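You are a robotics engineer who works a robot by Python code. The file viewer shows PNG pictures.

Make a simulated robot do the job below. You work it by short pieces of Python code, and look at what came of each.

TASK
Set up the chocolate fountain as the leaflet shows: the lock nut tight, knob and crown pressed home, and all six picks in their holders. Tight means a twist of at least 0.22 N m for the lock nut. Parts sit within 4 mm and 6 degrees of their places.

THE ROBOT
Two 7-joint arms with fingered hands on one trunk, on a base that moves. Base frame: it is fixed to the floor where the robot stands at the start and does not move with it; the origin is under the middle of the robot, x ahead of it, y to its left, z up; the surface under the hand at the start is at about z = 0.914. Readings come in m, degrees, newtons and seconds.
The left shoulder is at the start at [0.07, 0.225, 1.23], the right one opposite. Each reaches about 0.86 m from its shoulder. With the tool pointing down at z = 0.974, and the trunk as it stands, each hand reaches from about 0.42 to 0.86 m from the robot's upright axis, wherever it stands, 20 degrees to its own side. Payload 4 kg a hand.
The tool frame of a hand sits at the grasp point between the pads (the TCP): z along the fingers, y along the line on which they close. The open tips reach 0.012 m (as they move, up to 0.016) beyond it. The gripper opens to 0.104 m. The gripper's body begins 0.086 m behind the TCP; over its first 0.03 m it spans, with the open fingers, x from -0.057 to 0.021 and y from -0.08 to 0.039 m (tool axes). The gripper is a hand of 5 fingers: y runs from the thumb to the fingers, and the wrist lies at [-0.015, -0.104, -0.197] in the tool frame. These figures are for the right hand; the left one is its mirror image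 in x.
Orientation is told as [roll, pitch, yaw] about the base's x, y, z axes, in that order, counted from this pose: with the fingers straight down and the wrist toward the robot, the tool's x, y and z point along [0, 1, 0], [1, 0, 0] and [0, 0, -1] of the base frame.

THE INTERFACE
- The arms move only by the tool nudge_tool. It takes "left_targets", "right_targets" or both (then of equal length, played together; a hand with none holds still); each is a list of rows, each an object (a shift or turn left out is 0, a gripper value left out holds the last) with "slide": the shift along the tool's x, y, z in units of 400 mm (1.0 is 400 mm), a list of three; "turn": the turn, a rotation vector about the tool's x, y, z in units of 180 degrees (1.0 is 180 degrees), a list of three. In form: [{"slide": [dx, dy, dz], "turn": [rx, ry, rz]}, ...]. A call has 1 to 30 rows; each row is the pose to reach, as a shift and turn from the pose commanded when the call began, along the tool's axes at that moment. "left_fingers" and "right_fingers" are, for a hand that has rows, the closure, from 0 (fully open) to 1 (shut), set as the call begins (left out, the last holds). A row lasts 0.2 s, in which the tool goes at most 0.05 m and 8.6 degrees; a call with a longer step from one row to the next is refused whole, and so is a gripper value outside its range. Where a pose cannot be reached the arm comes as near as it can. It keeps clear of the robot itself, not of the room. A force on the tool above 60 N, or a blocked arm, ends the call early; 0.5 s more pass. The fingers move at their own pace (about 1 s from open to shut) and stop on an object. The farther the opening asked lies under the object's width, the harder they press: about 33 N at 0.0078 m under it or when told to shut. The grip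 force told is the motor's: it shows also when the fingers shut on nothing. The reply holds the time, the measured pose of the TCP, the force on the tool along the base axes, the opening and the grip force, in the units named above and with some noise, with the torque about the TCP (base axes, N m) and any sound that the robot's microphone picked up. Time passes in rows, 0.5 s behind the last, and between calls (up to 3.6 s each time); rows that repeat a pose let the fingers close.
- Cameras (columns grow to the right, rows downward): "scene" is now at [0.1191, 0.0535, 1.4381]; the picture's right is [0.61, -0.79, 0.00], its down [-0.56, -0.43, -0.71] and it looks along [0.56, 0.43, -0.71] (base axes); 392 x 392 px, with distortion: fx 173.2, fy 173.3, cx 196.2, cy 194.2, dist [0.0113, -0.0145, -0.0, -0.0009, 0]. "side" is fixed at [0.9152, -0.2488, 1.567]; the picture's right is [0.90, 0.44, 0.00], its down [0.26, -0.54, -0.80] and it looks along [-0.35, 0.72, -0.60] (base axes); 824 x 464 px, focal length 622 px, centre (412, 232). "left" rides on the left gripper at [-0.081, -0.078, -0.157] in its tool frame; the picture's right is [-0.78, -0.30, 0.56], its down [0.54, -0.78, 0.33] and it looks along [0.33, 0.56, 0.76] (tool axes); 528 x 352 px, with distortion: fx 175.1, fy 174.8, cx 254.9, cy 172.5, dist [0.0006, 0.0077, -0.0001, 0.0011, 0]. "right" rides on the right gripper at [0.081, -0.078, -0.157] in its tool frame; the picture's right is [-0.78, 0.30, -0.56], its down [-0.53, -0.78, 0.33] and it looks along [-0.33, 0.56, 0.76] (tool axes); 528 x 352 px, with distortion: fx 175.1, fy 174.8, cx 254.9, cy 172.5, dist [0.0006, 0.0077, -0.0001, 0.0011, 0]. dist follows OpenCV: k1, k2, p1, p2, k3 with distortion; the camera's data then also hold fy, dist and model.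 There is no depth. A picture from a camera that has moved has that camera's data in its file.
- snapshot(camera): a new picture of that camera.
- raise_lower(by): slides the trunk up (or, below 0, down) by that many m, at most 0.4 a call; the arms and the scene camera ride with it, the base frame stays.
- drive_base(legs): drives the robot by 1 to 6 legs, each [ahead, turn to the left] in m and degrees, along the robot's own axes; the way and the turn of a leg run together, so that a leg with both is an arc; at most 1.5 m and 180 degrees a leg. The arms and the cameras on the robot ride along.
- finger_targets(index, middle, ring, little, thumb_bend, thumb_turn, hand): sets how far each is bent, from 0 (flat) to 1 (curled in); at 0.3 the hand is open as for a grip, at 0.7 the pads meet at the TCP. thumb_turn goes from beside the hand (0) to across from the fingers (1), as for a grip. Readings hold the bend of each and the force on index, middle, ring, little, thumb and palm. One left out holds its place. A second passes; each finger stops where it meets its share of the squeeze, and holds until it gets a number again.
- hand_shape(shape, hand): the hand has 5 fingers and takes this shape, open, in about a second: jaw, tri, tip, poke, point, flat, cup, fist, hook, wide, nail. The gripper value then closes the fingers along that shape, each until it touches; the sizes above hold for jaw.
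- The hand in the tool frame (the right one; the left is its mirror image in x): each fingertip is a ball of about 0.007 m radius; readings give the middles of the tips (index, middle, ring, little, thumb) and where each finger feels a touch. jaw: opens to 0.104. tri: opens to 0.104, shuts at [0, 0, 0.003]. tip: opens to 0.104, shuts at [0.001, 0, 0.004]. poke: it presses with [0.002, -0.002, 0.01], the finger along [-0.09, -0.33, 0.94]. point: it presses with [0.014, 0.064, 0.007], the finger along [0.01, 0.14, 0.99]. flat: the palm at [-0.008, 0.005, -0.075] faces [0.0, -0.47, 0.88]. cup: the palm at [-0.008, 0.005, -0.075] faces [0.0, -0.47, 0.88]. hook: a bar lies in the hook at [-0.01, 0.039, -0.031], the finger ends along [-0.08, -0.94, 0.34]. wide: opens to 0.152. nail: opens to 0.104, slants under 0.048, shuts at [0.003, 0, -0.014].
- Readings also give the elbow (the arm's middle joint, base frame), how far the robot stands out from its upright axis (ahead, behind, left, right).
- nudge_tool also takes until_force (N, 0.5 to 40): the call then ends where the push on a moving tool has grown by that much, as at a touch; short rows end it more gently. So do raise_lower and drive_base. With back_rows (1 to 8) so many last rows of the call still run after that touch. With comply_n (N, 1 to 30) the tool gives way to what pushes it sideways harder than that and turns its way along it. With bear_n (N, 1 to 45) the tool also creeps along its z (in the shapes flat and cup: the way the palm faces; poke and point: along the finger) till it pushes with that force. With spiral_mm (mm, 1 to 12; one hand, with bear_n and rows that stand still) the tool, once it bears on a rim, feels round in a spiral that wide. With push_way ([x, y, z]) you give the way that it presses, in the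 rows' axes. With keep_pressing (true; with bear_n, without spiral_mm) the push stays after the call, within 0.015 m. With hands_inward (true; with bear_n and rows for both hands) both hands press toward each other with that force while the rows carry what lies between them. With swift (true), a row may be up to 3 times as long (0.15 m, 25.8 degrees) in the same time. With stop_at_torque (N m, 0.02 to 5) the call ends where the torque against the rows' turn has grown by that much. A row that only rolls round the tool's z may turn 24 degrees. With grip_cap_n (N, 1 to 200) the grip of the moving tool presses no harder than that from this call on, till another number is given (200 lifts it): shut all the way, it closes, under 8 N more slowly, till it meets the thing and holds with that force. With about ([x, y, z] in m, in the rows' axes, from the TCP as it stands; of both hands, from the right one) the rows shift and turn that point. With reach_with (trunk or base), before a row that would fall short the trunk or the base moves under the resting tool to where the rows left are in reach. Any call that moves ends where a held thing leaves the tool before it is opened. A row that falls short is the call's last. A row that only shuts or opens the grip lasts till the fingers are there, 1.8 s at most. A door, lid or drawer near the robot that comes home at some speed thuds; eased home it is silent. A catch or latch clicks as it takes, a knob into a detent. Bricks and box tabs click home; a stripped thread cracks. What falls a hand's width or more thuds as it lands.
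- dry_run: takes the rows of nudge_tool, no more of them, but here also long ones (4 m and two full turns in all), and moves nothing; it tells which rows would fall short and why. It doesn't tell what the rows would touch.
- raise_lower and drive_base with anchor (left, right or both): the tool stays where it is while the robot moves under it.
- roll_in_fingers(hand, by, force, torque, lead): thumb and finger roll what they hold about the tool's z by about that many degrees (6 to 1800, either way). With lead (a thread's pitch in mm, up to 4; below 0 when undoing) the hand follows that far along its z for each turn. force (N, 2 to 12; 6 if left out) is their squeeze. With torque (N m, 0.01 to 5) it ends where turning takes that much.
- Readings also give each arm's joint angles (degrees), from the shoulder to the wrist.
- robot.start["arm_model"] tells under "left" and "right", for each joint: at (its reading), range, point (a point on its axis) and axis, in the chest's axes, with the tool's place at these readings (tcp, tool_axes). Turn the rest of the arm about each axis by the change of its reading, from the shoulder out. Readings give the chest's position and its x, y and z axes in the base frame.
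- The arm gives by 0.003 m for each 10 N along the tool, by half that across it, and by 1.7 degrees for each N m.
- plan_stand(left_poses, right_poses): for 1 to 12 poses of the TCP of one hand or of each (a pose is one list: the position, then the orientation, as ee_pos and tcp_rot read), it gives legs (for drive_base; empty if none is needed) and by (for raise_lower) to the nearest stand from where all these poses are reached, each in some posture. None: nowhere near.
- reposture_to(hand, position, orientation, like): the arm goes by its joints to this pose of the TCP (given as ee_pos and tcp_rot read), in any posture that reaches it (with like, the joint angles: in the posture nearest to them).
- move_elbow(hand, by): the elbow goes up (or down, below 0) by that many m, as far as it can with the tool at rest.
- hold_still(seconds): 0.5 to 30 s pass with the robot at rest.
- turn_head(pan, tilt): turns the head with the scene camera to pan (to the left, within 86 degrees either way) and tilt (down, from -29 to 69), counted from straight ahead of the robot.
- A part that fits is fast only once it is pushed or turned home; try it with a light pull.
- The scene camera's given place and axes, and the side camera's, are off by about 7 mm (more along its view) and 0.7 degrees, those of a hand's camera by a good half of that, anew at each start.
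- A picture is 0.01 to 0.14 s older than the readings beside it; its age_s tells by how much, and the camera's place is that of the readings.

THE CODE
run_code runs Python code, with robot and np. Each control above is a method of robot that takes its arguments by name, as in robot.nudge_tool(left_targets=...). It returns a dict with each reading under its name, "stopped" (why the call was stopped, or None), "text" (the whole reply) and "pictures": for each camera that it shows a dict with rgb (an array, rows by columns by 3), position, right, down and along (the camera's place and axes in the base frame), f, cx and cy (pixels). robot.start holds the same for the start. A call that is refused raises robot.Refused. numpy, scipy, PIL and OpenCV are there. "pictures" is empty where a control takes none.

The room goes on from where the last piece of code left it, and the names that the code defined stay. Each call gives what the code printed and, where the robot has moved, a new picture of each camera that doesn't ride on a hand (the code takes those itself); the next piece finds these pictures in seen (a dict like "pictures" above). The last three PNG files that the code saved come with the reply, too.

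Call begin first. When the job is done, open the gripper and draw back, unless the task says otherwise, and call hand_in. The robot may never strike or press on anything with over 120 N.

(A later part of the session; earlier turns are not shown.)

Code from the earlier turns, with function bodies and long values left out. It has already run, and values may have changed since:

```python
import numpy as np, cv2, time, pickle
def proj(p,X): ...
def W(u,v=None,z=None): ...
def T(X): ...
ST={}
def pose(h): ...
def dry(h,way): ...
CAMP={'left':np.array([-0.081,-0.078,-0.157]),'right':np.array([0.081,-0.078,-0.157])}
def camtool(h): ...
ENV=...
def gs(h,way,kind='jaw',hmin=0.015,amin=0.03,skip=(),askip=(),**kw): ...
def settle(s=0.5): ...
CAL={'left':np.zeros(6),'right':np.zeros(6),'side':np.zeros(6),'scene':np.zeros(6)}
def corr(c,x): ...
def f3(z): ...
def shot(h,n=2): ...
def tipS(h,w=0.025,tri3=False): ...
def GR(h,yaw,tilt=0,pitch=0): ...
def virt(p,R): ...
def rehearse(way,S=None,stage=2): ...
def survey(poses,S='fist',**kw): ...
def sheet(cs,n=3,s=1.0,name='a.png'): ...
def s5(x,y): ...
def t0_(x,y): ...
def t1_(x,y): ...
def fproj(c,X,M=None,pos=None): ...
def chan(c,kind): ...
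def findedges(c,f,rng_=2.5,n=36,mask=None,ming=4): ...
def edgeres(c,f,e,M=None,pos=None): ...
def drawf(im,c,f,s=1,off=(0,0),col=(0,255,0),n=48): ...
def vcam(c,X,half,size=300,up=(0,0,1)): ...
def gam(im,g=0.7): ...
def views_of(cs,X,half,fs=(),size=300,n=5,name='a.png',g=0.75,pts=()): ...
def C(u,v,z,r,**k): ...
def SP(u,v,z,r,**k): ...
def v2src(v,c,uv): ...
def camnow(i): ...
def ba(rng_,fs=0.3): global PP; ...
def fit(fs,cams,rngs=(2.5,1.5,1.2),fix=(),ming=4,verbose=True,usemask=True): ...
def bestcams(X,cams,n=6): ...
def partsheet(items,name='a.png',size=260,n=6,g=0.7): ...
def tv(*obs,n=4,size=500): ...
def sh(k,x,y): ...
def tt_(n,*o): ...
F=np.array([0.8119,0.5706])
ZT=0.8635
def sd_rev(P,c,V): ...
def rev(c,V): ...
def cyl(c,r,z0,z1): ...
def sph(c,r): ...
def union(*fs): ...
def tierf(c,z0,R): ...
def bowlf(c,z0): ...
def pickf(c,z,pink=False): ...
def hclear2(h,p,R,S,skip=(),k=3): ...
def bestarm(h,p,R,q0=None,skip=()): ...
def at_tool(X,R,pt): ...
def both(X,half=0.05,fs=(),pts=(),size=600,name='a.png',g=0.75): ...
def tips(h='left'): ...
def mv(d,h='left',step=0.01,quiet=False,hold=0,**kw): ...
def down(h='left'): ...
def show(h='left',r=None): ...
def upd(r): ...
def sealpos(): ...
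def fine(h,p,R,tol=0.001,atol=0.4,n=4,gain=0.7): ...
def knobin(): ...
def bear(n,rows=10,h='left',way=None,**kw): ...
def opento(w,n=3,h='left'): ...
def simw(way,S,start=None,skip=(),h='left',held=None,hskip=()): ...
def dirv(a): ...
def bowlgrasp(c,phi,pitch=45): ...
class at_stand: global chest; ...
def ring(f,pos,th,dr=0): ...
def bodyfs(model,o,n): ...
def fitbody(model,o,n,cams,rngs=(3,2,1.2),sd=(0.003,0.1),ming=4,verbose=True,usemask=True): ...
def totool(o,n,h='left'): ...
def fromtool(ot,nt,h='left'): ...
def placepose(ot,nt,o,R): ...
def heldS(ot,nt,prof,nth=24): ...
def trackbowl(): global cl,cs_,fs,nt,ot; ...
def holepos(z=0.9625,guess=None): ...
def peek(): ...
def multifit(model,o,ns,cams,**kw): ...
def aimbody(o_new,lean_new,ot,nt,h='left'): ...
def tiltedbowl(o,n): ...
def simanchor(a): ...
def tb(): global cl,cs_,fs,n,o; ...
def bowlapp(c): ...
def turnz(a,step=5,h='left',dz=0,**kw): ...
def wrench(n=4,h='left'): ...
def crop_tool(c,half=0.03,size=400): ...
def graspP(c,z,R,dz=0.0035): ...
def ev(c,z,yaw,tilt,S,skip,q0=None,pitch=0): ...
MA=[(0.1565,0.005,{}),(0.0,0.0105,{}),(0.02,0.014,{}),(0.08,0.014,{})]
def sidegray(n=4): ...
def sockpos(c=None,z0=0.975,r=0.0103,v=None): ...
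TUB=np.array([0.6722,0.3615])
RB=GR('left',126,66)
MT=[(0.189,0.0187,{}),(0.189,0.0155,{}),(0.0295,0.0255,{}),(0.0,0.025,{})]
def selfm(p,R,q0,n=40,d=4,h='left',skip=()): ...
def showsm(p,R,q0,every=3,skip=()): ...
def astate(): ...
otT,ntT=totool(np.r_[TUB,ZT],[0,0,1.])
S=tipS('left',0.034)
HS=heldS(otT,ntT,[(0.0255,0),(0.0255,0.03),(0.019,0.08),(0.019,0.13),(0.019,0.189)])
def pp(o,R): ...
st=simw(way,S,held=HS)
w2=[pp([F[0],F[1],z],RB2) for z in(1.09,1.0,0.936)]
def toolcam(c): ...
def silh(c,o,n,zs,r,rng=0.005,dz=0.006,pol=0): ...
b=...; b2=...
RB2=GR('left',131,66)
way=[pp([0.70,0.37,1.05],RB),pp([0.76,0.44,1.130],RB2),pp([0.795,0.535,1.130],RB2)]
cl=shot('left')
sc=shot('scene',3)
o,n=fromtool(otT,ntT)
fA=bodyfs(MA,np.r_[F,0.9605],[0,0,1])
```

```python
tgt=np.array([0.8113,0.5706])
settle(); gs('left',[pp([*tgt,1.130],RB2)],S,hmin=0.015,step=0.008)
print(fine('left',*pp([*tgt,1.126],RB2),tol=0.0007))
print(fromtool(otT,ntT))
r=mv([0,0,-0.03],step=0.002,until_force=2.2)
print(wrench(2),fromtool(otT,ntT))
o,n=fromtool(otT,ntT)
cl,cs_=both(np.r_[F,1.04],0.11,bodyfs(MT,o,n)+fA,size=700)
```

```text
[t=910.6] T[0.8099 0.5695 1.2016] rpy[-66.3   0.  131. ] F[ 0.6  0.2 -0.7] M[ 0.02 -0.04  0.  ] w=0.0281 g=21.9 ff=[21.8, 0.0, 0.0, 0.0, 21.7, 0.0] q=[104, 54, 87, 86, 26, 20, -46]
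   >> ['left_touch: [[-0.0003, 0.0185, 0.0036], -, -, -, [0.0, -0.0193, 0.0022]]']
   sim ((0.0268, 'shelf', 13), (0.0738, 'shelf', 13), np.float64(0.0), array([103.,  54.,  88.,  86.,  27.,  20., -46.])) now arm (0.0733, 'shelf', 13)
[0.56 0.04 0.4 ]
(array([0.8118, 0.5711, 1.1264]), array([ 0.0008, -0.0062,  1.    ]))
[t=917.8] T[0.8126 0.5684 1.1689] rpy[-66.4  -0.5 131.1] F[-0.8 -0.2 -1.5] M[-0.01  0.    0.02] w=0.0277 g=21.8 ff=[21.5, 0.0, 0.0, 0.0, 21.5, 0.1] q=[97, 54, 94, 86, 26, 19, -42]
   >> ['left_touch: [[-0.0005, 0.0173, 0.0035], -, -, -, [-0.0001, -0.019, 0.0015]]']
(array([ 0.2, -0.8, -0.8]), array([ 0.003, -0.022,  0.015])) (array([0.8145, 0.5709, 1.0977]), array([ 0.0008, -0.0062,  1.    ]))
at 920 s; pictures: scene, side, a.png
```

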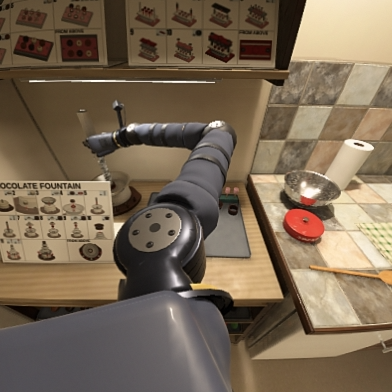

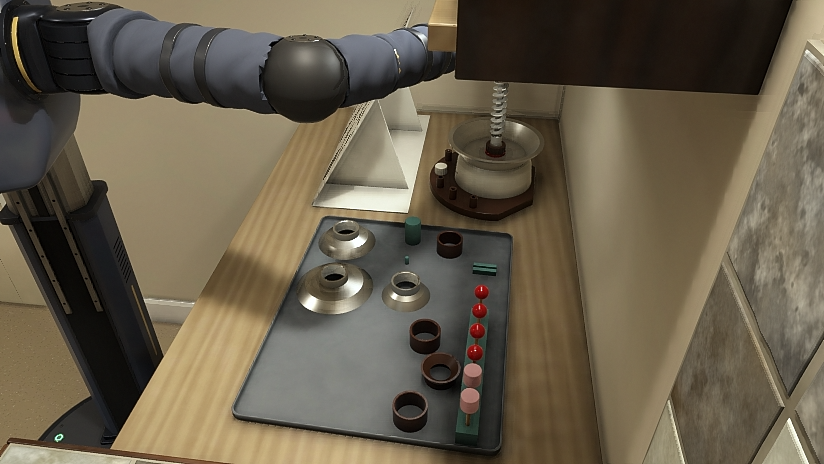

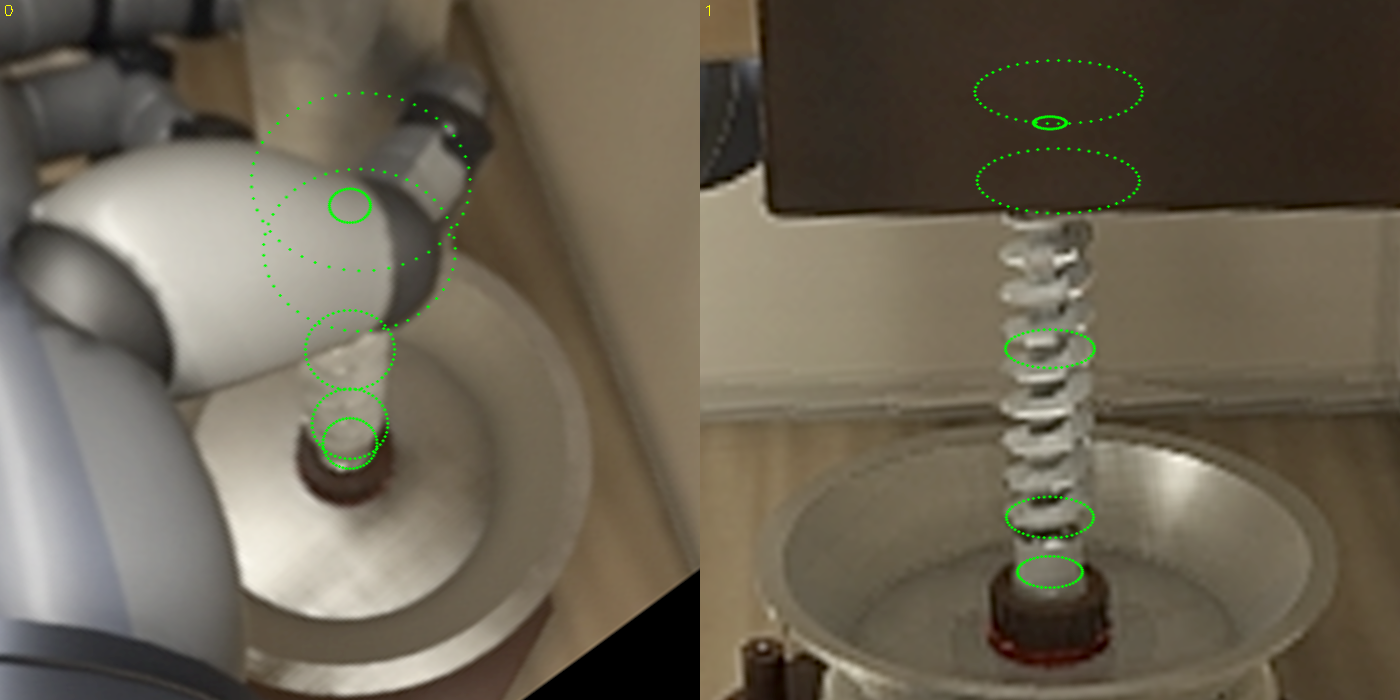

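```python
def descend(ot,nt,tgt,zend,dz=0.006,step=0.002,uf=2.5,gain=0.6,href=0.0,verbose=True,maxn=40):
    """lower the held body so that its origin ends at zend; the point href up its axis is steered to tgt"""
    for i in range(maxn):
        settle(); o,n=fromtool(ot,nt); e=np.r_[tgt-(o+n*href)[:2],0]
        if verbose: print('  o',o.round(4),'e',(e[:2]*1000).round(1),'F',T(ST['left_wrist_force']).round(1),'M',T(ST['left_ft_torque']).round(2),ST['left_width'])
        rem=o[2]-zend
        if rem<0.0008: return False
        r=mv(np.clip(e*gain,-0.003,0.003)+[0,0,-min(dz,rem)],step=step,quiet=True,until_force=uf)
        if r['stopped']: return True
mv([-0.0033,-0.0003,0.001],hold=2)
st=descend(otT,ntT,tgt,1.065,href=0.025)
print(st,wrench(2))
o,n=fromtool(otT,ntT)
cl,cs_=both(np.r_[F,1.04],0.11,bodyfs(MT,o,n)+fA,size=700)
```

```text
[t=920.5] T[0.8065 0.5669 1.1689] rpy[-66.3  -0.3 131. ] F[-1.  -0.6 -1.2] M[ 0.   -0.02  0.  ] w=0.0277 g=22.1 ff=[21.5, 0.0, 0.0, 0.0, 21.5, 0.0] q=[97, 54, 94, 87, 26, 19, -42]
   >> ['left_touch: [[-0.0002, 0.0178, 0.0042], -, -, -, [0.0005, -0.0189, 0.0023]]']
  o [0.8083 0.5695 1.0977] e [2.9 1.2] F [ 1.2  0.1 -1.4] M [0.   0.   0.02] 0.0277
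  o [0.8101 0.5709 1.0924] e [ 1.2 -0.2] F [-0.2  0.2 -2.1] M [-0.01 -0.03  0.01] 0.0277
  o [0.8111 0.5731 1.0867] e [ 0.2 -2.4] F [ 0.4  0.7 -1.1] M [0.04 0.02 0.01] 0.0277
  o [0.8117 0.5707 1.0804] e [-0.4 -0. ] F [ 0.1 -0.6 -1.3] M [0.   0.01 0.  ] 0.0277
  o [0.8096 0.5692 1.0741] e [1.7 1.5] F [ 1.2  0.1 -1.3] M [0.03 0.01 0.02] 0.0277
  o [0.8112 0.5702 1.0677] e [0.1 0.5] F [-0.7  0.5 -1.3] M [0.02 0.   0.01] 0.0277
  o [0.8111 0.5717 1.0657] e [ 0.2 -1.1] F [-0.4  0.4 -1.3] M [-0.01 -0.03  0.  ] 0.0277
False (array([-0.4, -0.3, -1.6]), array([ 0.005, -0.017,  0.   ]))
at 933 s; pictures: scene, side, a.png
```

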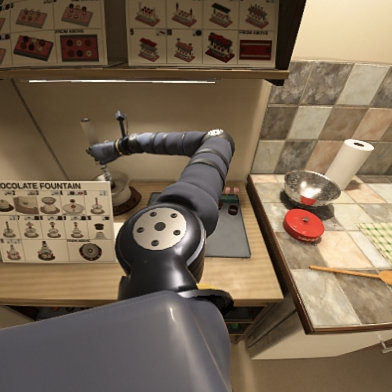

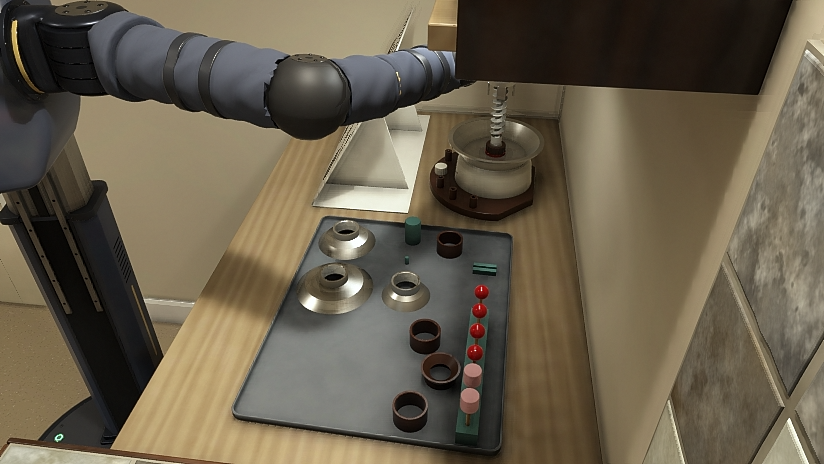

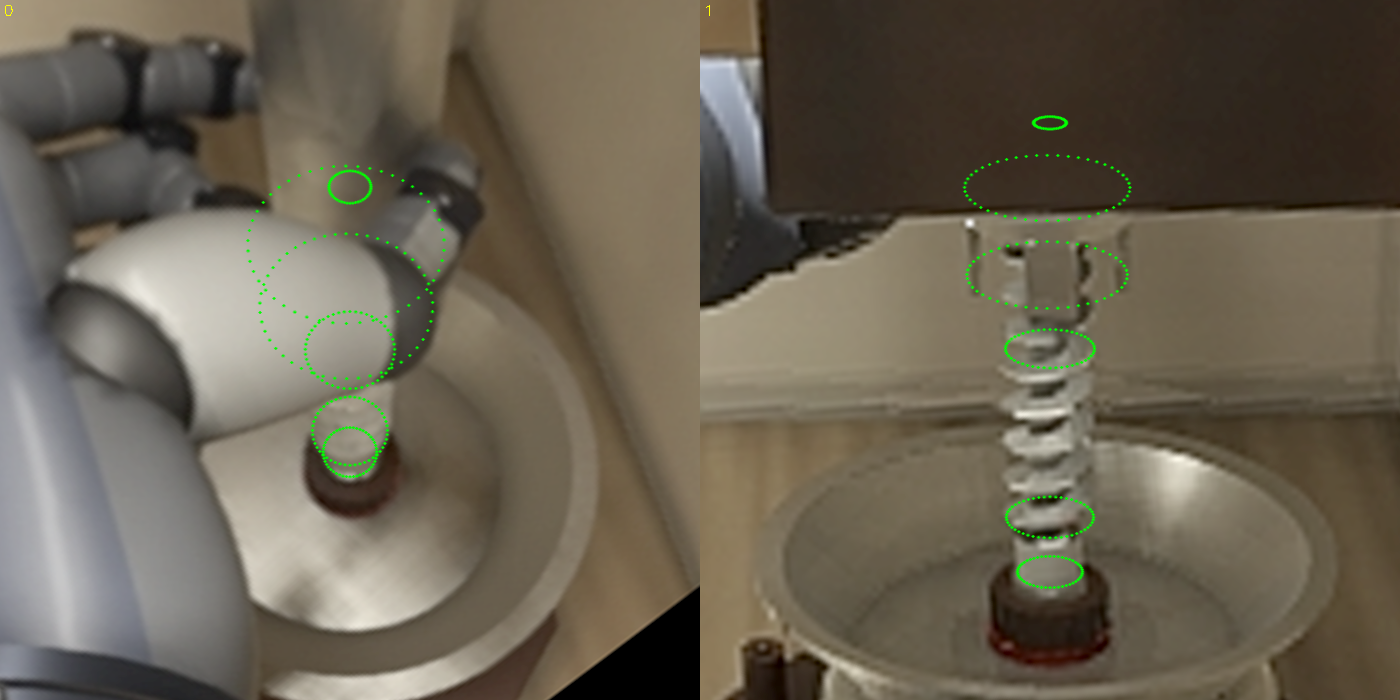

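```python
otT=otT-ntT*0.0035; tgt=np.array([0.8116,0.5706])
st=descend(otT,ntT,tgt,0.963,dz=0.012,step=0.003,uf=3.0,gain=0.5,href=0.03)
print(st,wrench(2))
o,n=fromtool(otT,ntT)
cl,cs_=both(np.r_[F,0.98],0.07,bodyfs(MT,o,n),size=700)
```

```text
o [0.8111 0.5717 1.0621] e [ 0.5 -1.1] F [ 0.9 -0.7 -0.9] M [ 0.02 -0.01  0.  ] 0.0277
  o [0.8124 0.5703 1.0498] e [-0.8  0.3] F [-0.9  0.3 -0.6] M [ 0.04 -0.03 -0.04] 0.0277
  o [0.8113 0.5703 1.0377] e [0.3 0.4] F [ 0.1  0.2 -1.1] M [0.01 0.01 0.03] 0.0277
  o [0.811  0.5705 1.0269] e [0.5 0.2] F [ 0.2 -0.4 -1.7] M [0.03 0.01 0.  ] 0.0277
  o [0.8121 0.5703 1.0146] e [-0.5  0.3] F [-0.2 -0.2 -1.4] M [ 0.01 -0.    0.05] 0.0277
  o [0.8122 0.5707 1.0023] e [-0.6 -0.1] F [ 0.5 -0.9 -0.4] M [0.   0.03 0.01] 0.0277
  o [0.8112 0.5709 0.9896] e [ 0.3 -0.2] F [-0.1 -0.4 -1.8] M [ 0.03 -0.01 -0.03] 0.0277
  o [0.8122 0.5698 0.9779] e [-0.7  0.9] F [ 0.1  0.6 -1.4] M [ 0.02 -0.01 -0.01] 0.0277
  o [0.8104 0.5724 0.9648] e [ 1.2 -1.6] F [ 0.7 -0.8 -1. ] M [-0.01  0.01 -0.02] 0.0277
  o [0.8116 0.5709 0.9633] e [ 0.  -0.2] F [ 0.   0.1 -1.2] M [-0.02 -0.03  0.01] 0.0277
False (array([-0.2, -0. , -1.6]), array([ 0.02 , -0.018, -0.01 ]))
at 951 s; pictures: scene, side, a.png
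```

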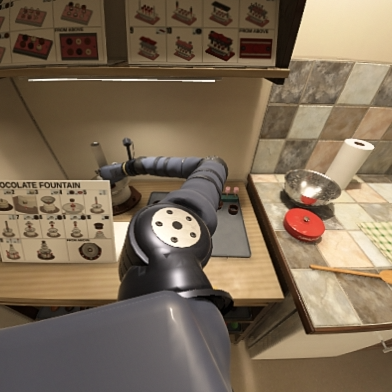

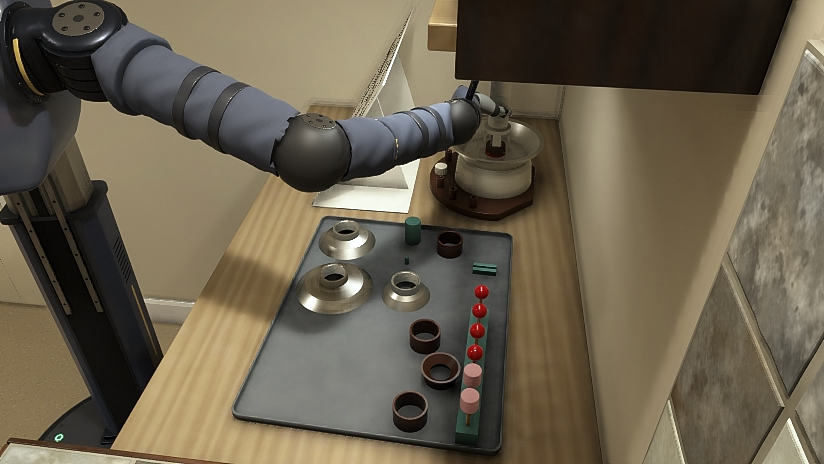

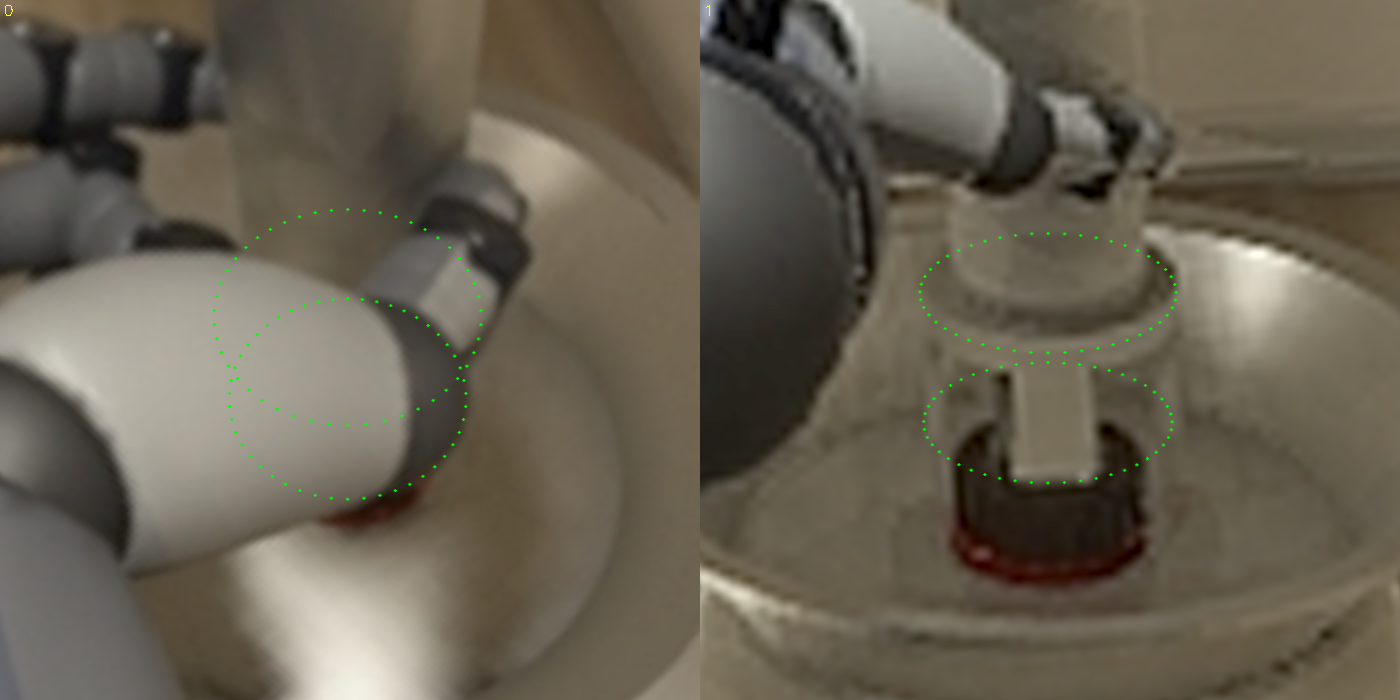

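```python
st=descend(otT,ntT,tgt,0.928,dz=0.007,step=0.002,uf=3.5,gain=0.5,href=0.02)
print(st,wrench(2)); o,n=fromtool(otT,ntT); print(o)
cl,cs_=both(np.r_[F,0.96],0.07,bodyfs(MT,o,n),size=700)
```

```text
o [0.8115 0.571  0.9634] e [ 0.1 -0.3] F [ 0.5  0.2 -1.5] M [-0.02 -0.    0.01] 0.0277
  o [0.8122 0.5711 0.9579] e [-0.6 -0.4] F [-0.5 -0.6 -2.1] M [-0.01  0.    0.05] 0.0277
  o [0.8104 0.5702 0.9512] e [1.2 0.4] F [ 0.1 -0.  -1.4] M [-0.02  0.04  0.  ] 0.0277
  o [0.8123 0.5706 0.9436] e [-0.7  0. ] F [-0.   0.5 -1.3] M [ 0.01  0.01 -0.02] 0.0277
[t=958.4] T[0.8105 0.5679 1.0141] rpy[-66.3  -0.4 131.1] F[ 0.  0. -1.] M[-0.01  0.01  0.  ] w=0.0277 g=21.6 ff=[21.3, 0.0, 0.0, 0.1, 21.3, 0.1] q=[62, 53, 124, 77, 27, 20, -23]
   >> ['left_touch: [[-0.0007, 0.0176, 0.0041], -, -, -, [0.0005, -0.0187, 0.0023]]', "stopped in row 4 (left hand): the force on the tool changed by as much as was asked; the commanded pose now lies on the row's line, as far along as the tool got"]
True (array([-0.1,  0.4, -2.2]), array([0.002, 0.021, 0.015]))
[0.8114 0.5694 0.9396]
at 960 s; pictures: scene, side, a.png
```

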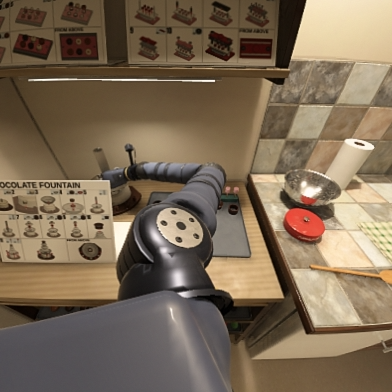

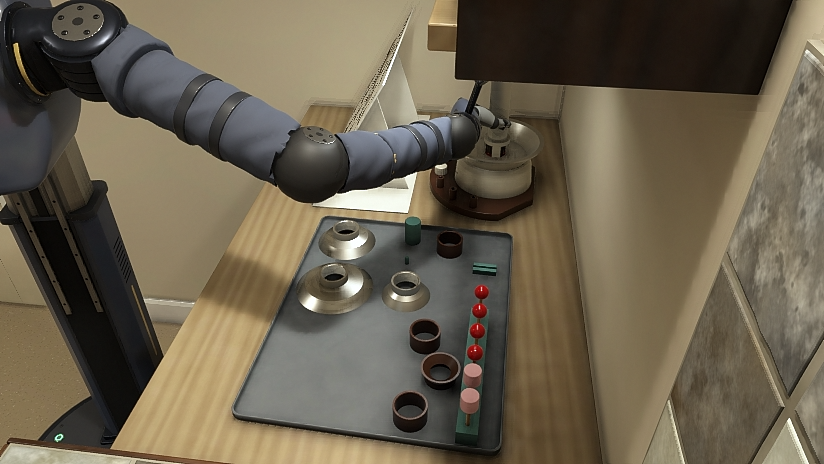

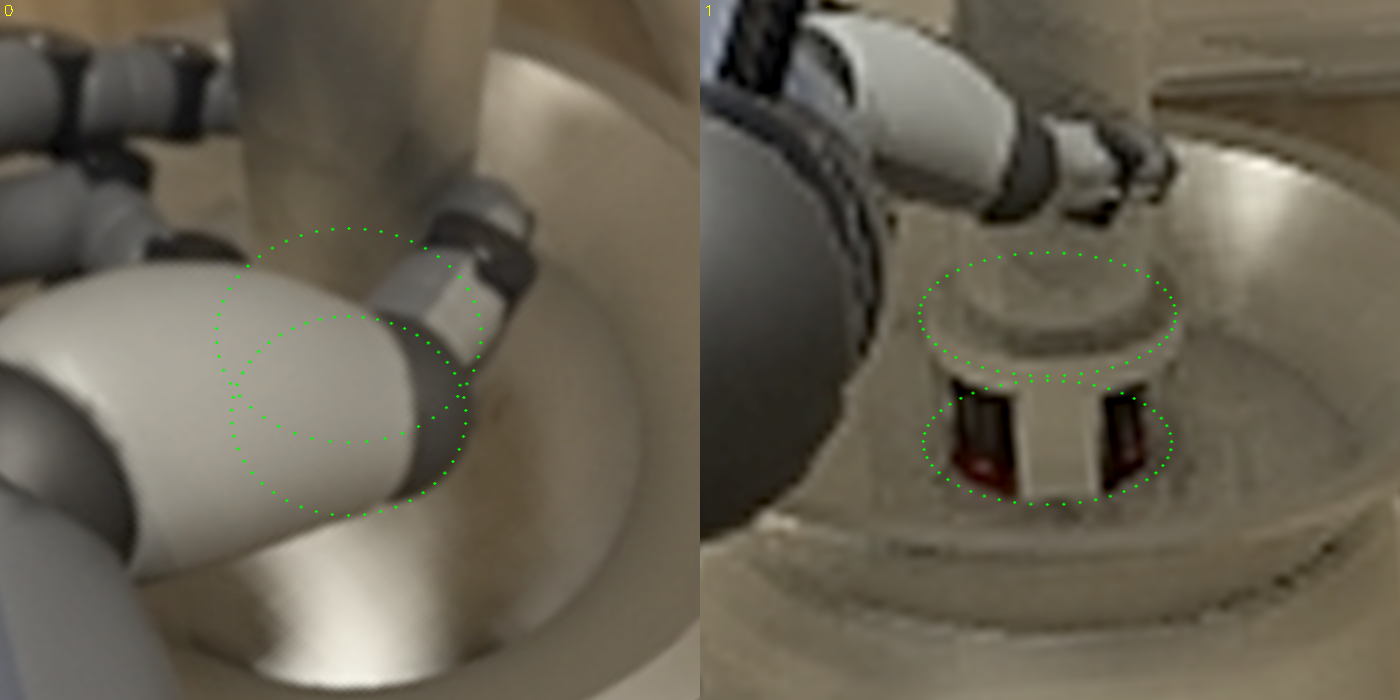

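```python
mv([-0.001,0.0006,0],hold=1)
r=mv([0,0,-0.008],step=0.001,until_force=5)
print(wrench(2),fromtool(otT,ntT))
bear(4,rows=5); print(wrench(2),fromtool(otT,ntT))
o,n=fromtool(otT,ntT)
cl,cs_=both(np.r_[F,0.96],0.05,bodyfs(MT,np.r_[F,0.9377],[0,0,1]),size=700)
```

```text
[t=960.9] T[0.8095 0.5681 1.0146] rpy[-66.3  -0.4 131. ] F[ 0.3 -0.1 -1.5] M[-0.01  0.    0.02] w=0.0277 g=22.4 ff=[21.3, 0.1, 0.1, 0.0, 21.2, 0.0] q=[62, 53, 125, 77, 27, 20, -23]
   >> ['left_touch: [[-0.0008, 0.0183, 0.004], -, -, -, [0.0006, -0.0189, 0.0022]]']
[t=963.2] T[0.8091 0.5687 1.0089] rpy[-66.3  -0.4 131.1] F[0.9 0.8 1.3] M[ 0.09  0.03 -0.04] w=0.0278 g=22.4 ff=[20.9, 0.0, 0.0, 0.1, 21.1, 0.0] q=[61, 53, 126, 77, 27, 20, -22]
   >> ['left_touch: [[0.0001, 0.0186, 0.0039], -, -, -, [-0.0017, -0.019, 0.0022]]', "stopped in row 8 (left hand): the force on the tool changed by as much as was asked; the commanded pose now lies on the row's line, as far along as the tool got"]
(array([0.4, 0.3, 2.2]), array([ 0.044,  0.022, -0.02 ])) (array([0.8111, 0.5715, 0.9345]), array([-0.0003, -0.0049,  1.    ]))
[t=965.4] T[0.8091 0.5689 1.0091] rpy[-66.4  -0.4 131. ] F[1.3 0.2 3.5] M[ 0.03  0.03 -0.01] w=0.0266 g=22.0 ff=[21.1, 0.1, 0.0, 0.0, 21.1, 0.0] q=[61, 53, 126, 77, 27, 20, -22]
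   >> ['left_touch: [[-0.0003, 0.0173, 0.0043], -, -, -, [0.0003, -0.0189, 0.0029]]']
(array([0.5, 0.4, 2.4]), array([-0.001,  0.027, -0.035])) (array([0.811 , 0.5713, 0.9344]), array([ 0.001 , -0.0038,  1.    ]))
at 967 s; pictures: scene, side, a.png
```

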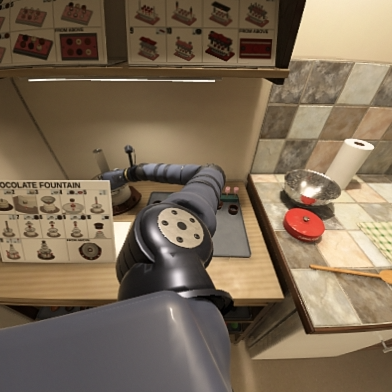

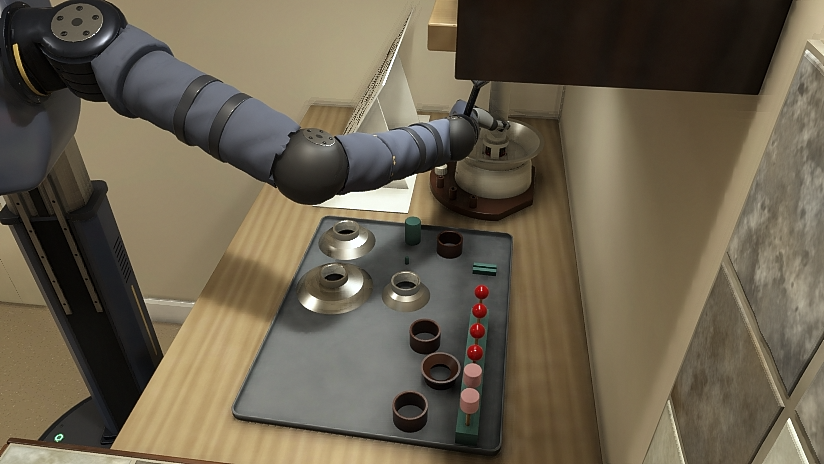

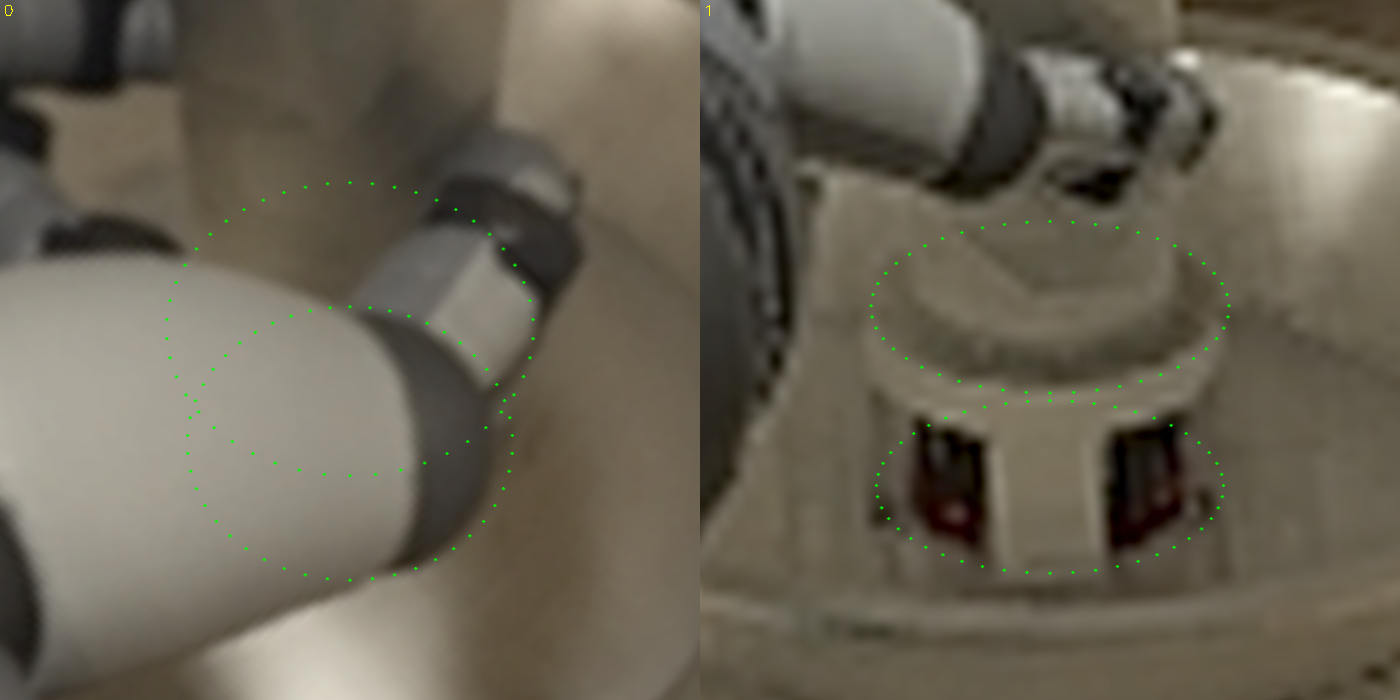

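```python
opento(0.040,3); opento(0.058,3); show()
S=tipS('left',0.058); ENV.pop('auger'); 
ENV['tube']=union(cyl(F,0.019,0.936,1.128),cyl(F,0.0255,0.936,0.968))
settle(); p,R=pose('left')
gs('left',[(p-R@np.array([0,0,0.045])+[0,0,0.01],R)],S,hmin=0.005,step=0.008)
settle(); gs('left',[(W(0.765,0.515,1.13),GR('left',128,50))],S,hmin=0.01,step=0.015,astep=3); astate()
cl=shot('left',3); cs_=shot('side',3)
ft=[C(*F,1.126,0.0187),C(*F,1.126,0.0155)]
fit(ft,[cl],fix=(3,))
views_of([cl,cs_],np.r_[F,1.04],0.12,bodyfs(MT,np.r_[F,0.937],[0,0,1]),800,2)
views_of([cl],np.r_[F,1.126],0.03,ft,500,1,'b.png')
```

```text
[t=970.2] T[0.8079 0.5688 1.0084] rpy[-66.3  -0.4 131. ] F[ 0.3 -0.4  0.7] M[-0.01 -0.03  0.04] w=0.0562 g=0.1 ff=[0.0, 0.0, 0.0, 0.0, 0.0, 0.0] q=[61, 53, 126, 77, 27, 20, -22]
[t=972.6] T[0.7771 0.5423 1.0374] rpy[-66.3  -0.3 131. ] F[ 0.1 -0.  -0.4] M[ 0.03 -0.03 -0.01] w=0.0562 g=0.0 ff=[0.2, 0.1, 0.0, 0.0, 0.0, 0.0] q=[72, 48, 119, 90, 28, 15, -26]
   sim ((0.0107, 'tube', 57), (0.1004, 'leaflet', 17), np.float64(0.0), array([ 72.,  48., 119.,  90.,  28.,  15., -26.])) now arm (0.0998, 'leaflet', 17)
[t=975.1] T[0.7652 0.5131 1.1306] rpy[-49.9   0.  127.8] F[0.5 0.  0.8] M[0.   0.   0.02] w=0.0562 g=0.0 ff=[0.0, 0.0, 0.2, 0.1, 0.0, 0.0] q=[117, 46, 90, 98, 18, 19, -53]
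   sim ((0.0313, 'tube', 28), (0.0832, 'shelf', 11), np.float64(0.0), array([116.,  46.,  91.,  98.,  19.,  19., -53.])) now arm (0.0822, 'shelf', 11)
   stand [  0.038   0.221 -76.4     1.26 ] elb [0.56  0.079 1.354] (0.0822, 'shelf', 11) [117, 46, 90, 98, 18, 19, -53]
[[0.8117, 0.5727, 1.1262, 0.0192], [0.8117, 0.5727, 1.1279, 0.0168]] n 76 med 0.16
at 976 s; pictures: scene, side, a.png, b.png
```

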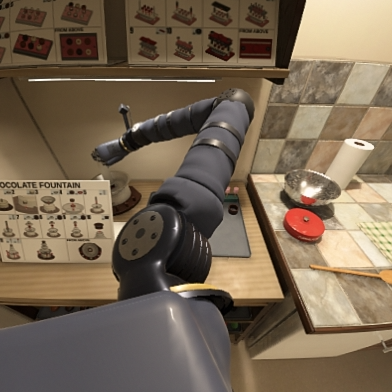

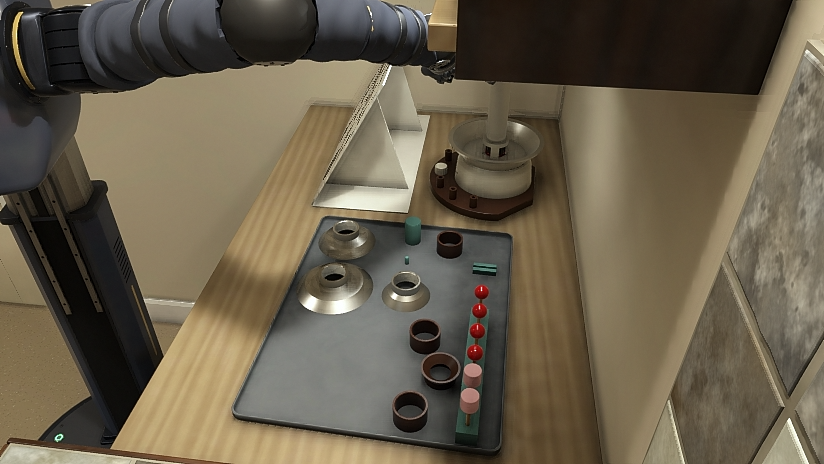

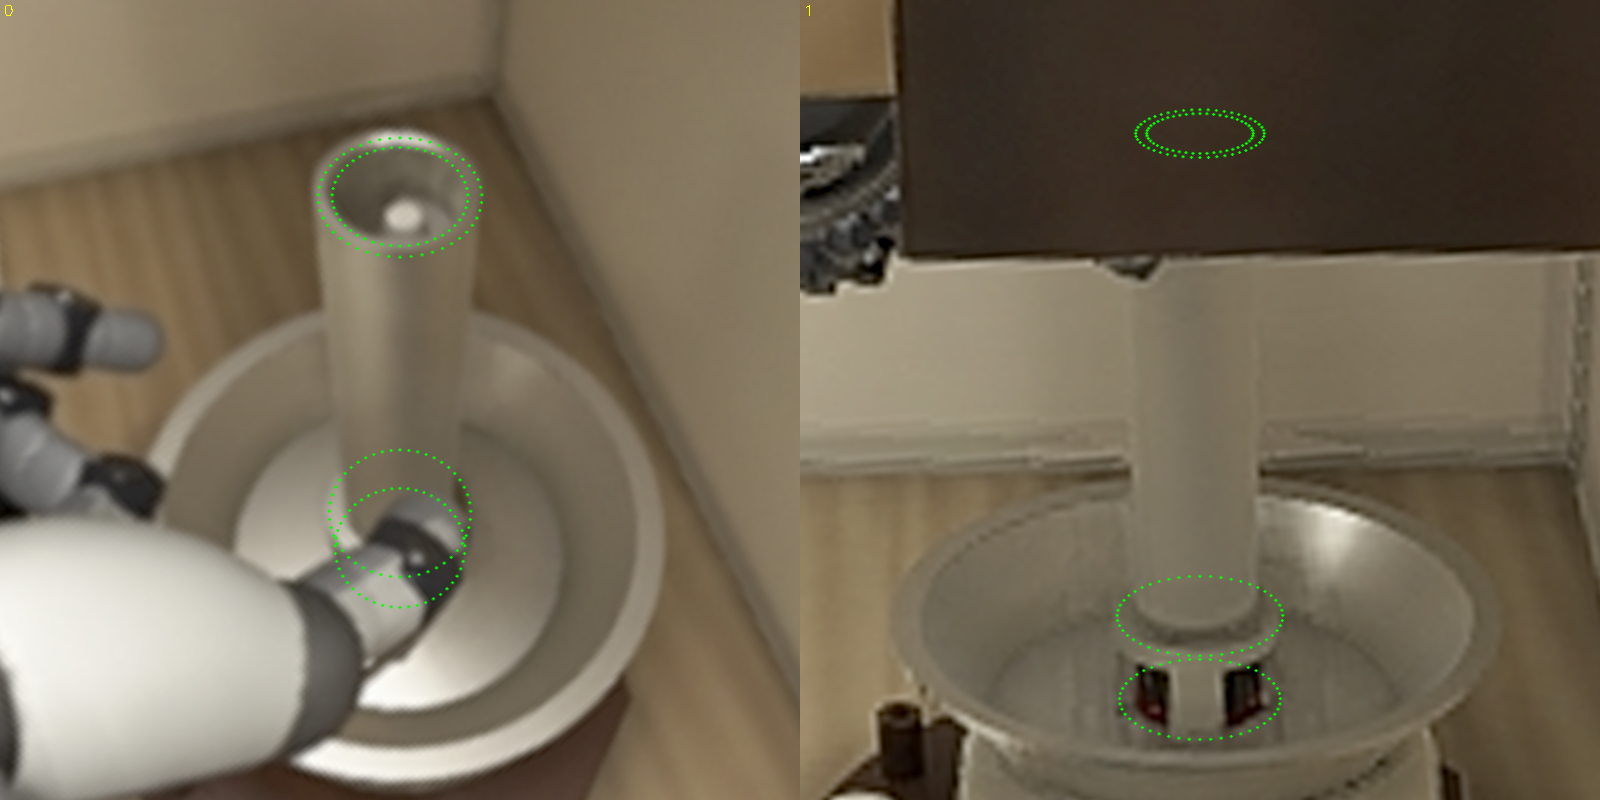

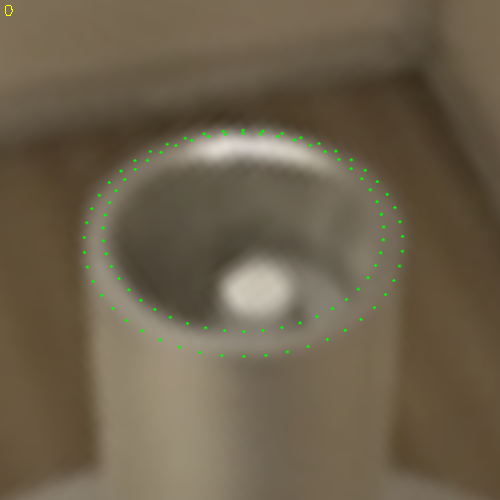

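```python
PC={'sA':(0.7405,0.3402),'sB':(0.7211,0.1151),'sC':(0.7158,-0.0209),'tL':(0.5586,0.2205),'tM':(0.5541,0.3441),'tS':(0.6791,0.2159),'crown':(0.7497,0.0523)}
HG={'sA':0.019,'sB':0.019,'sC':0.019,'tL':0.0285,'tM':0.0285,'tS':0.0285,'crown':0.014}
S=tipS('left',0.062); Sc=tipS('left',0.046)
for n in PC:
    print(n)
    for yaw in(80,100,120,140): print('  ',yaw,ev(PC[n],ZT+HG[n],yaw,45,S,(n,)))
for tilt in(40,45,50,55):
    print('place tilt',tilt,ev(F,0.968+0.019,120,tilt,Sc,())[:2],hclear2('left',graspP(F,0.987,GR('left',120,tilt)),GR('left',120,tilt),Sc),ev(F,1.165,120,tilt,Sc,())[:3])
```

```text
sA
   80 ((-15.6, 'plug', 47), (78, 'tL'), [89, 46, 141, 111, 19, -42, -62], 0.0)
   100 ((-16.4, 'plug', 37), (79, 'tL'), [81, 31, 136, 106, 27, -11, -44], 0.0001)
   120 ((3.8, 'plug', 38), (78, 'tS'), [78, 27, 131, 95, 25, 19, -28], 0.0001)
   140 ((1.4, 'plug', 24), (59, 'r1'), [76, 32, 129, 79, 25, 46, -17], 0.0001)
sB
   80 ((8.7, 'crown', 57), (75, 'cstuff'), [81, -2, 130, 107, 33, -3, -42], 0.0)
   100 ((-1.1, 'crown', 57), (54, 'cstuff'), [79, -2, 124, 96, 29, 26, -25], 0.0)
   120 ((-3.5, 'crown', 57), (40, 'cstuff'), [79, 5, 123, 80, 27, 52, -13], 0.0)
   140 ((-2.4, 'crown', 56), (34, 'cstuff'), [77, 15, 123, 62, 29, 75, -2], 0.0001)
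sC
   80 ((9.1, 'tray', 46), (3, 'cstuff'), [78, -13, 120, 90, 28, 24, -29], 0.0001)
   100 ((-41.8, 'cstuff', 0), (-42, 'cstuff'), [78, -7, 119, 74, 25, 51, -15], 0.0)
   120 ((-58.3, 'cstuff', 0), (-58, 'cstuff'), [76, 5, 120, 52, 26, 76, -3], 0.0)
   140 ((-58.3, 'cstuff', 0), (-57, 'cstuff'), [66, 27, 125, 7, 33, 109, 18], 0.0017)
tL
   80 ((18.6, 'tray', 46), (121, 'table'), [71, -20, 142, 137, 18, -26, -1], 0.0001)
   100 ((18.6, 'tray', 46), (121, 'table'), [84, -12, 144, 130, 34, -3, -20], 0.0002)
   120 ((18.6, 'tray', 46), (97, 'cstuff'), [85, -10, 137, 121, 39, 23, -19], 0.0)
   140 ((18.6, 'tray', 46), (86, 'cstuff'), [86, -2, 134, 110, 36, 43, -9], 0.0)
tM
   80 ((18.6, 'tray', 46), (121, 'table'), [117, 85, 144, 137, 16, -95, -95], 0.0)
   100 ((18.6, 'tray', 46), (88, 'cstuff'), [65, 0, 144, 135, 5, -29, 12], 0.0001)
   120 ((18.6, 'tray', 46), (104, 'tL'), [82, 13, 144, 129, 12, -6, -1], 0.0001)
   140 ((18.6, 'tray', 46), (92, 'tL'), [84, 17, 138, 119, 35, 20, -19], 0.0001)
tS
   80 ((11.5, 'tL', 48), (104, 'tL'), [87, 13, 141, 122, 33, -29, -50], 0.0)
   100 ((7.1, 'tL', 46), (95, 'cstuff'), [83, 3, 133, 114, 34, 4, -34], 0.0)
   120 ((7.3, 'tL', 46), (88, 'cstuff'), [82, 5, 128, 102, 30, 31, -21], 0.0)
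   140 ((15.4, 'tL', 46), (91, 'cstuff'), [81, 13, 126, 88, 30, 55, -11], 0.0)
crown
   80 ((-0.3, 'sB', 39), (46, 'cstuff'), [78, -4, 124, 95, 30, 12, -36], 0.0)
   100 ((-5.4, 'sB', 26), (19, 'cstuff'), [77, -1, 121, 80, 26, 39, -21], 0.0001)
   120 ((-6.0, 'cstuff', 0), (-7, 'cstuff'), [76, 9, 121, 61, 25, 65, -8], 0.0001)
   140 ((-23.3, 'cstuff', 0), (-24, 'cstuff'), [71, 24, 124, 32, 29, 92, 6], 0.0)
place tilt 40 ((1.6, 'tube', 34), (90, 'leaflet')) [(1.6, 'tube', 34), (21.4, 'bowl', 46), (22.4, 'boss', 28)] ((18.1, 'shelf', 17), (22, 'shelf'), [142, 54, 72, 80, 13, 27, -71])
place tilt 45 ((3.4, 'tube', 34), (83, 'leaflet')) [(3.4, 'tube', 34), (16.8, 'bowl', 46), (22.4, 'boss', 28)] ((24.1, 'shelf', 17), (34, 'shelf'), [138, 54, 75, 84, 14, 21, -68])
place tilt 50 ((4.0, 'tube', 57), (78, 'leaflet')) [(4.0, 'tube', 57), (13.1, 'bowl', 46), (22.4, 'boss', 28)] ((31.3, 'tube', 28), (47, 'shelf'), [134, 54, 77, 87, 16, 15, -64])
place tilt 55 ((4.0, 'tube', 57), (76, 'leaflet')) [(4.0, 'tube', 57), (8.5, 'bowl', 45), (22.4, 'boss', 28)] ((31.3, 'tube', 28), (60, 'shelf'), [128, 54, 81, 90, 17, 9, -60])
at 976 s; pictures: none, as the robot has not moved
```

```python
S=tipS('left',0.060)
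for tilt in(42,46):
    for yaw in(20,40,60,120,125,130,135,150,160,170): 
        R=GR('left',yaw,tilt); print(tilt,yaw,hclear2('left',graspP(PC['sA'],ZT+0.020,R),R,S,('sA',),2),ev(PC['sA'],ZT+0.02,yaw,tilt,S,('sA',))[1:])
print(ST['left_fingertips'])
```

```text
42 20 [(-10.3, 'leaflet', 0), (-2.3, 'plug', 53)] ((-13, 'leaflet'), [126, 81, 108, 94, -46, -75, -92], 0.0)
42 40 [(4.8, 'plug', 53), (12.6, 'tray', 28)] ((22, 'leaflet'), [116, 75, 121, 105, -25, -70, -89], 0.0)
42 60 [(-8.3, 'plug', 49), (12.6, 'tray', 28)] ((84, 'leaflet'), [103, 63, 134, 111, -2, -60, -81], 0.0)
42 120 [(3.7, 'plug', 38), (9.3, 'peg', 48)] ((86, 'tS'), [81, 30, 131, 95, 24, 19, -31], 0.0)
42 125 [(4.9, 'plug', 24), (8.6, 'peg', 48)] ((87, 'tS'), [81, 30, 130, 91, 24, 26, -28], 0.0)
42 130 [(3.2, 'plug', 24), (7.8, 'peg', 47)] ((84, 'r1'), [80, 31, 130, 88, 24, 33, -25], 0.0)
42 135 [(2.3, 'plug', 24), (7.1, 'peg', 47)] ((73, 'r1'), [80, 33, 129, 84, 24, 39, -22], 0.0)
42 150 [(5.1, 'plug', 24), (6.1, 'peg', 46)] ((46, 'r1'), [77, 38, 129, 71, 26, 58, -14], 0.0001)
42 160 [(8.3, 'plug', 26), (12.6, 'tray', 28)] ((37, 'r1'), [74, 43, 131, 61, 27, 70, -8], 0.0)
42 170 [(12.5, 'plug', 26), (12.6, 'tray', 28)] ((40, 'r1'), [70, 49, 134, 49, 29, 82, -2], 0.0)
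46 20 [(-8.6, 'leaflet', 0), (-4.9, 'plug', 53)] ((-16, 'leaflet'), [128, 84, 107, 92, -47, -78, -90], 0.0)
46 40 [(1.4, 'plug', 52), (9.0, 'tray', 46)] ((15, 'leaflet'), [117, 77, 122, 104, -25, -73, -89], 0.0001)
46 60 [(-7.8, 'plug', 49), (9.0, 'tray', 46)] ((75, 'tM'), [101, 66, 138, 111, -1, -65, -80], 0.0)
46 120 [(3.8, 'plug', 38), (6.9, 'peg', 48)] ((77, 'tS'), [77, 27, 130, 95, 26, 19, -27], 0.0001)
46 125 [(3.0, 'plug', 24), (6.0, 'peg', 48)] ((78, 'tS'), [77, 27, 130, 91, 26, 26, -24], 0.0001)
46 130 [(1.6, 'plug', 24), (5.8, 'peg', 47)] ((79, 'tS'), [77, 29, 129, 88, 25, 32, -21], 0.0001)
46 135 [(1.1, 'plug', 24), (3.8, 'peg', 45)] ((71, 'r1'), [76, 30, 129, 84, 25, 39, -19], 0.0001)
46 150 [(4.5, 'peg', 46), (5.3, 'plug', 24)] ((39, 'r1'), [74, 36, 129, 70, 26, 59, -11], 0.0001)
46 160 [(8.4, 'plug', 26), (9.0, 'tray', 46)] ((27, 'r1'), [71, 41, 130, 60, 27, 71, -5], 0.0)
46 170 [(9.0, 'tray', 46), (12.5, 'table', 46)] ((28, 'r1'), [67, 48, 134, 48, 29, 84, 2], 0.0)
[[-0.0007, 0.0356, 0.0037], [0.0089, -0.0036, -0.0479], [0.0247, -0.007, -0.0564], [0.0363, -0.0083, -0.0623], [0.0003, -0.0368, 0.0029]]
at 976 s; pictures: none, as the robot has not moved
```

```python
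MSL=[(0.027,0.023,{}),(0.027,0.0195,{}),(0.0,0.023,{})]
RS=GR('left',121,44); c=np.array(PC['sA']); pg=graspP(c,ZT+0.020,RS)
opento(0.060); S=tipS('left',0.060)
way=[(W(0.745,0.42,1.08),RS),(pg+W(0.004,-0.004,0.05),RS)]
settle(); st=simw(way,S); simw([(pg+W(0,0,0.02),RS),(pg,RS)],S,start=st,skip=('sA',))
gs('left',way,S,hmin=0.012,step=0.02,astep=4); astate()
cl=shot('left',3); cs_=shot('side',3)
o,n,fs=fitbody(MSL[:2],np.r_[c,ZT],[0,0,1],[cl,cs_],sd=(0.002,0.003))
views_of([cl,cs_],np.r_[c,0.88],0.05,bodyfs(MSL,o,n),600,2)
```

```text
[0.745 0.42  1.08 ] hand (0.0439, 'leaflet', 43) arm (0.0859, 'shelf') obj (9,) err 0.0002 [113, 35, 101, 108, 17, 15, -52] min|q6| 15
[0.742 0.335 0.936] hand (0.0213, 'plug', 46) arm (0.1235, 'shelf') obj (9,) err 0.0 [87, 27, 124, 99, 25, 21, -34] min|q6| 15
[0.738 0.339 0.906] hand (0.0047, 'plug', 39) arm (0.1015, 'tS') obj (9,) err 0.0 [82, 28, 128, 97, 26, 20, -32] min|q6| 20
[0.738 0.339 0.886] hand (0.0047, 'plug', 38) arm (0.0818, 'tS') obj (9,) err 0.0 [79, 28, 130, 94, 27, 21, -30] min|q6| 20
[t=981.0] T[0.741  0.3373 0.9349] rpy[-44.2   0.  121.1] F[-0.7  0.4 -0.2] M[-0.03 -0.04  0.03] w=0.0596 g=0.1 ff=[0.0, 0.0, 0.0, 0.1, 0.0, 0.0] q=[87, 28, 124, 100, 24, 20, -33]
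   sim ((0.0213, 'plug', 46), (0.0864, 'shelf', 11), np.float64(0.0), array([ 87.,  27., 124.,  99.,  25.,  21., -34.])) now arm (0.1301, 'tS', 17)
   stand [  0.038   0.221 -76.4     1.26 ] elb [ 0.498 -0.029  1.234] (0.1301, 'tS', 17) [87, 28, 124, 100, 24, 20, -33]
body [0.7404 0.3401 0.8625] lean deg (u,v) [0.  1.5] n 113 med 0.17
at 982 s; pictures: scene, side, a.png
```

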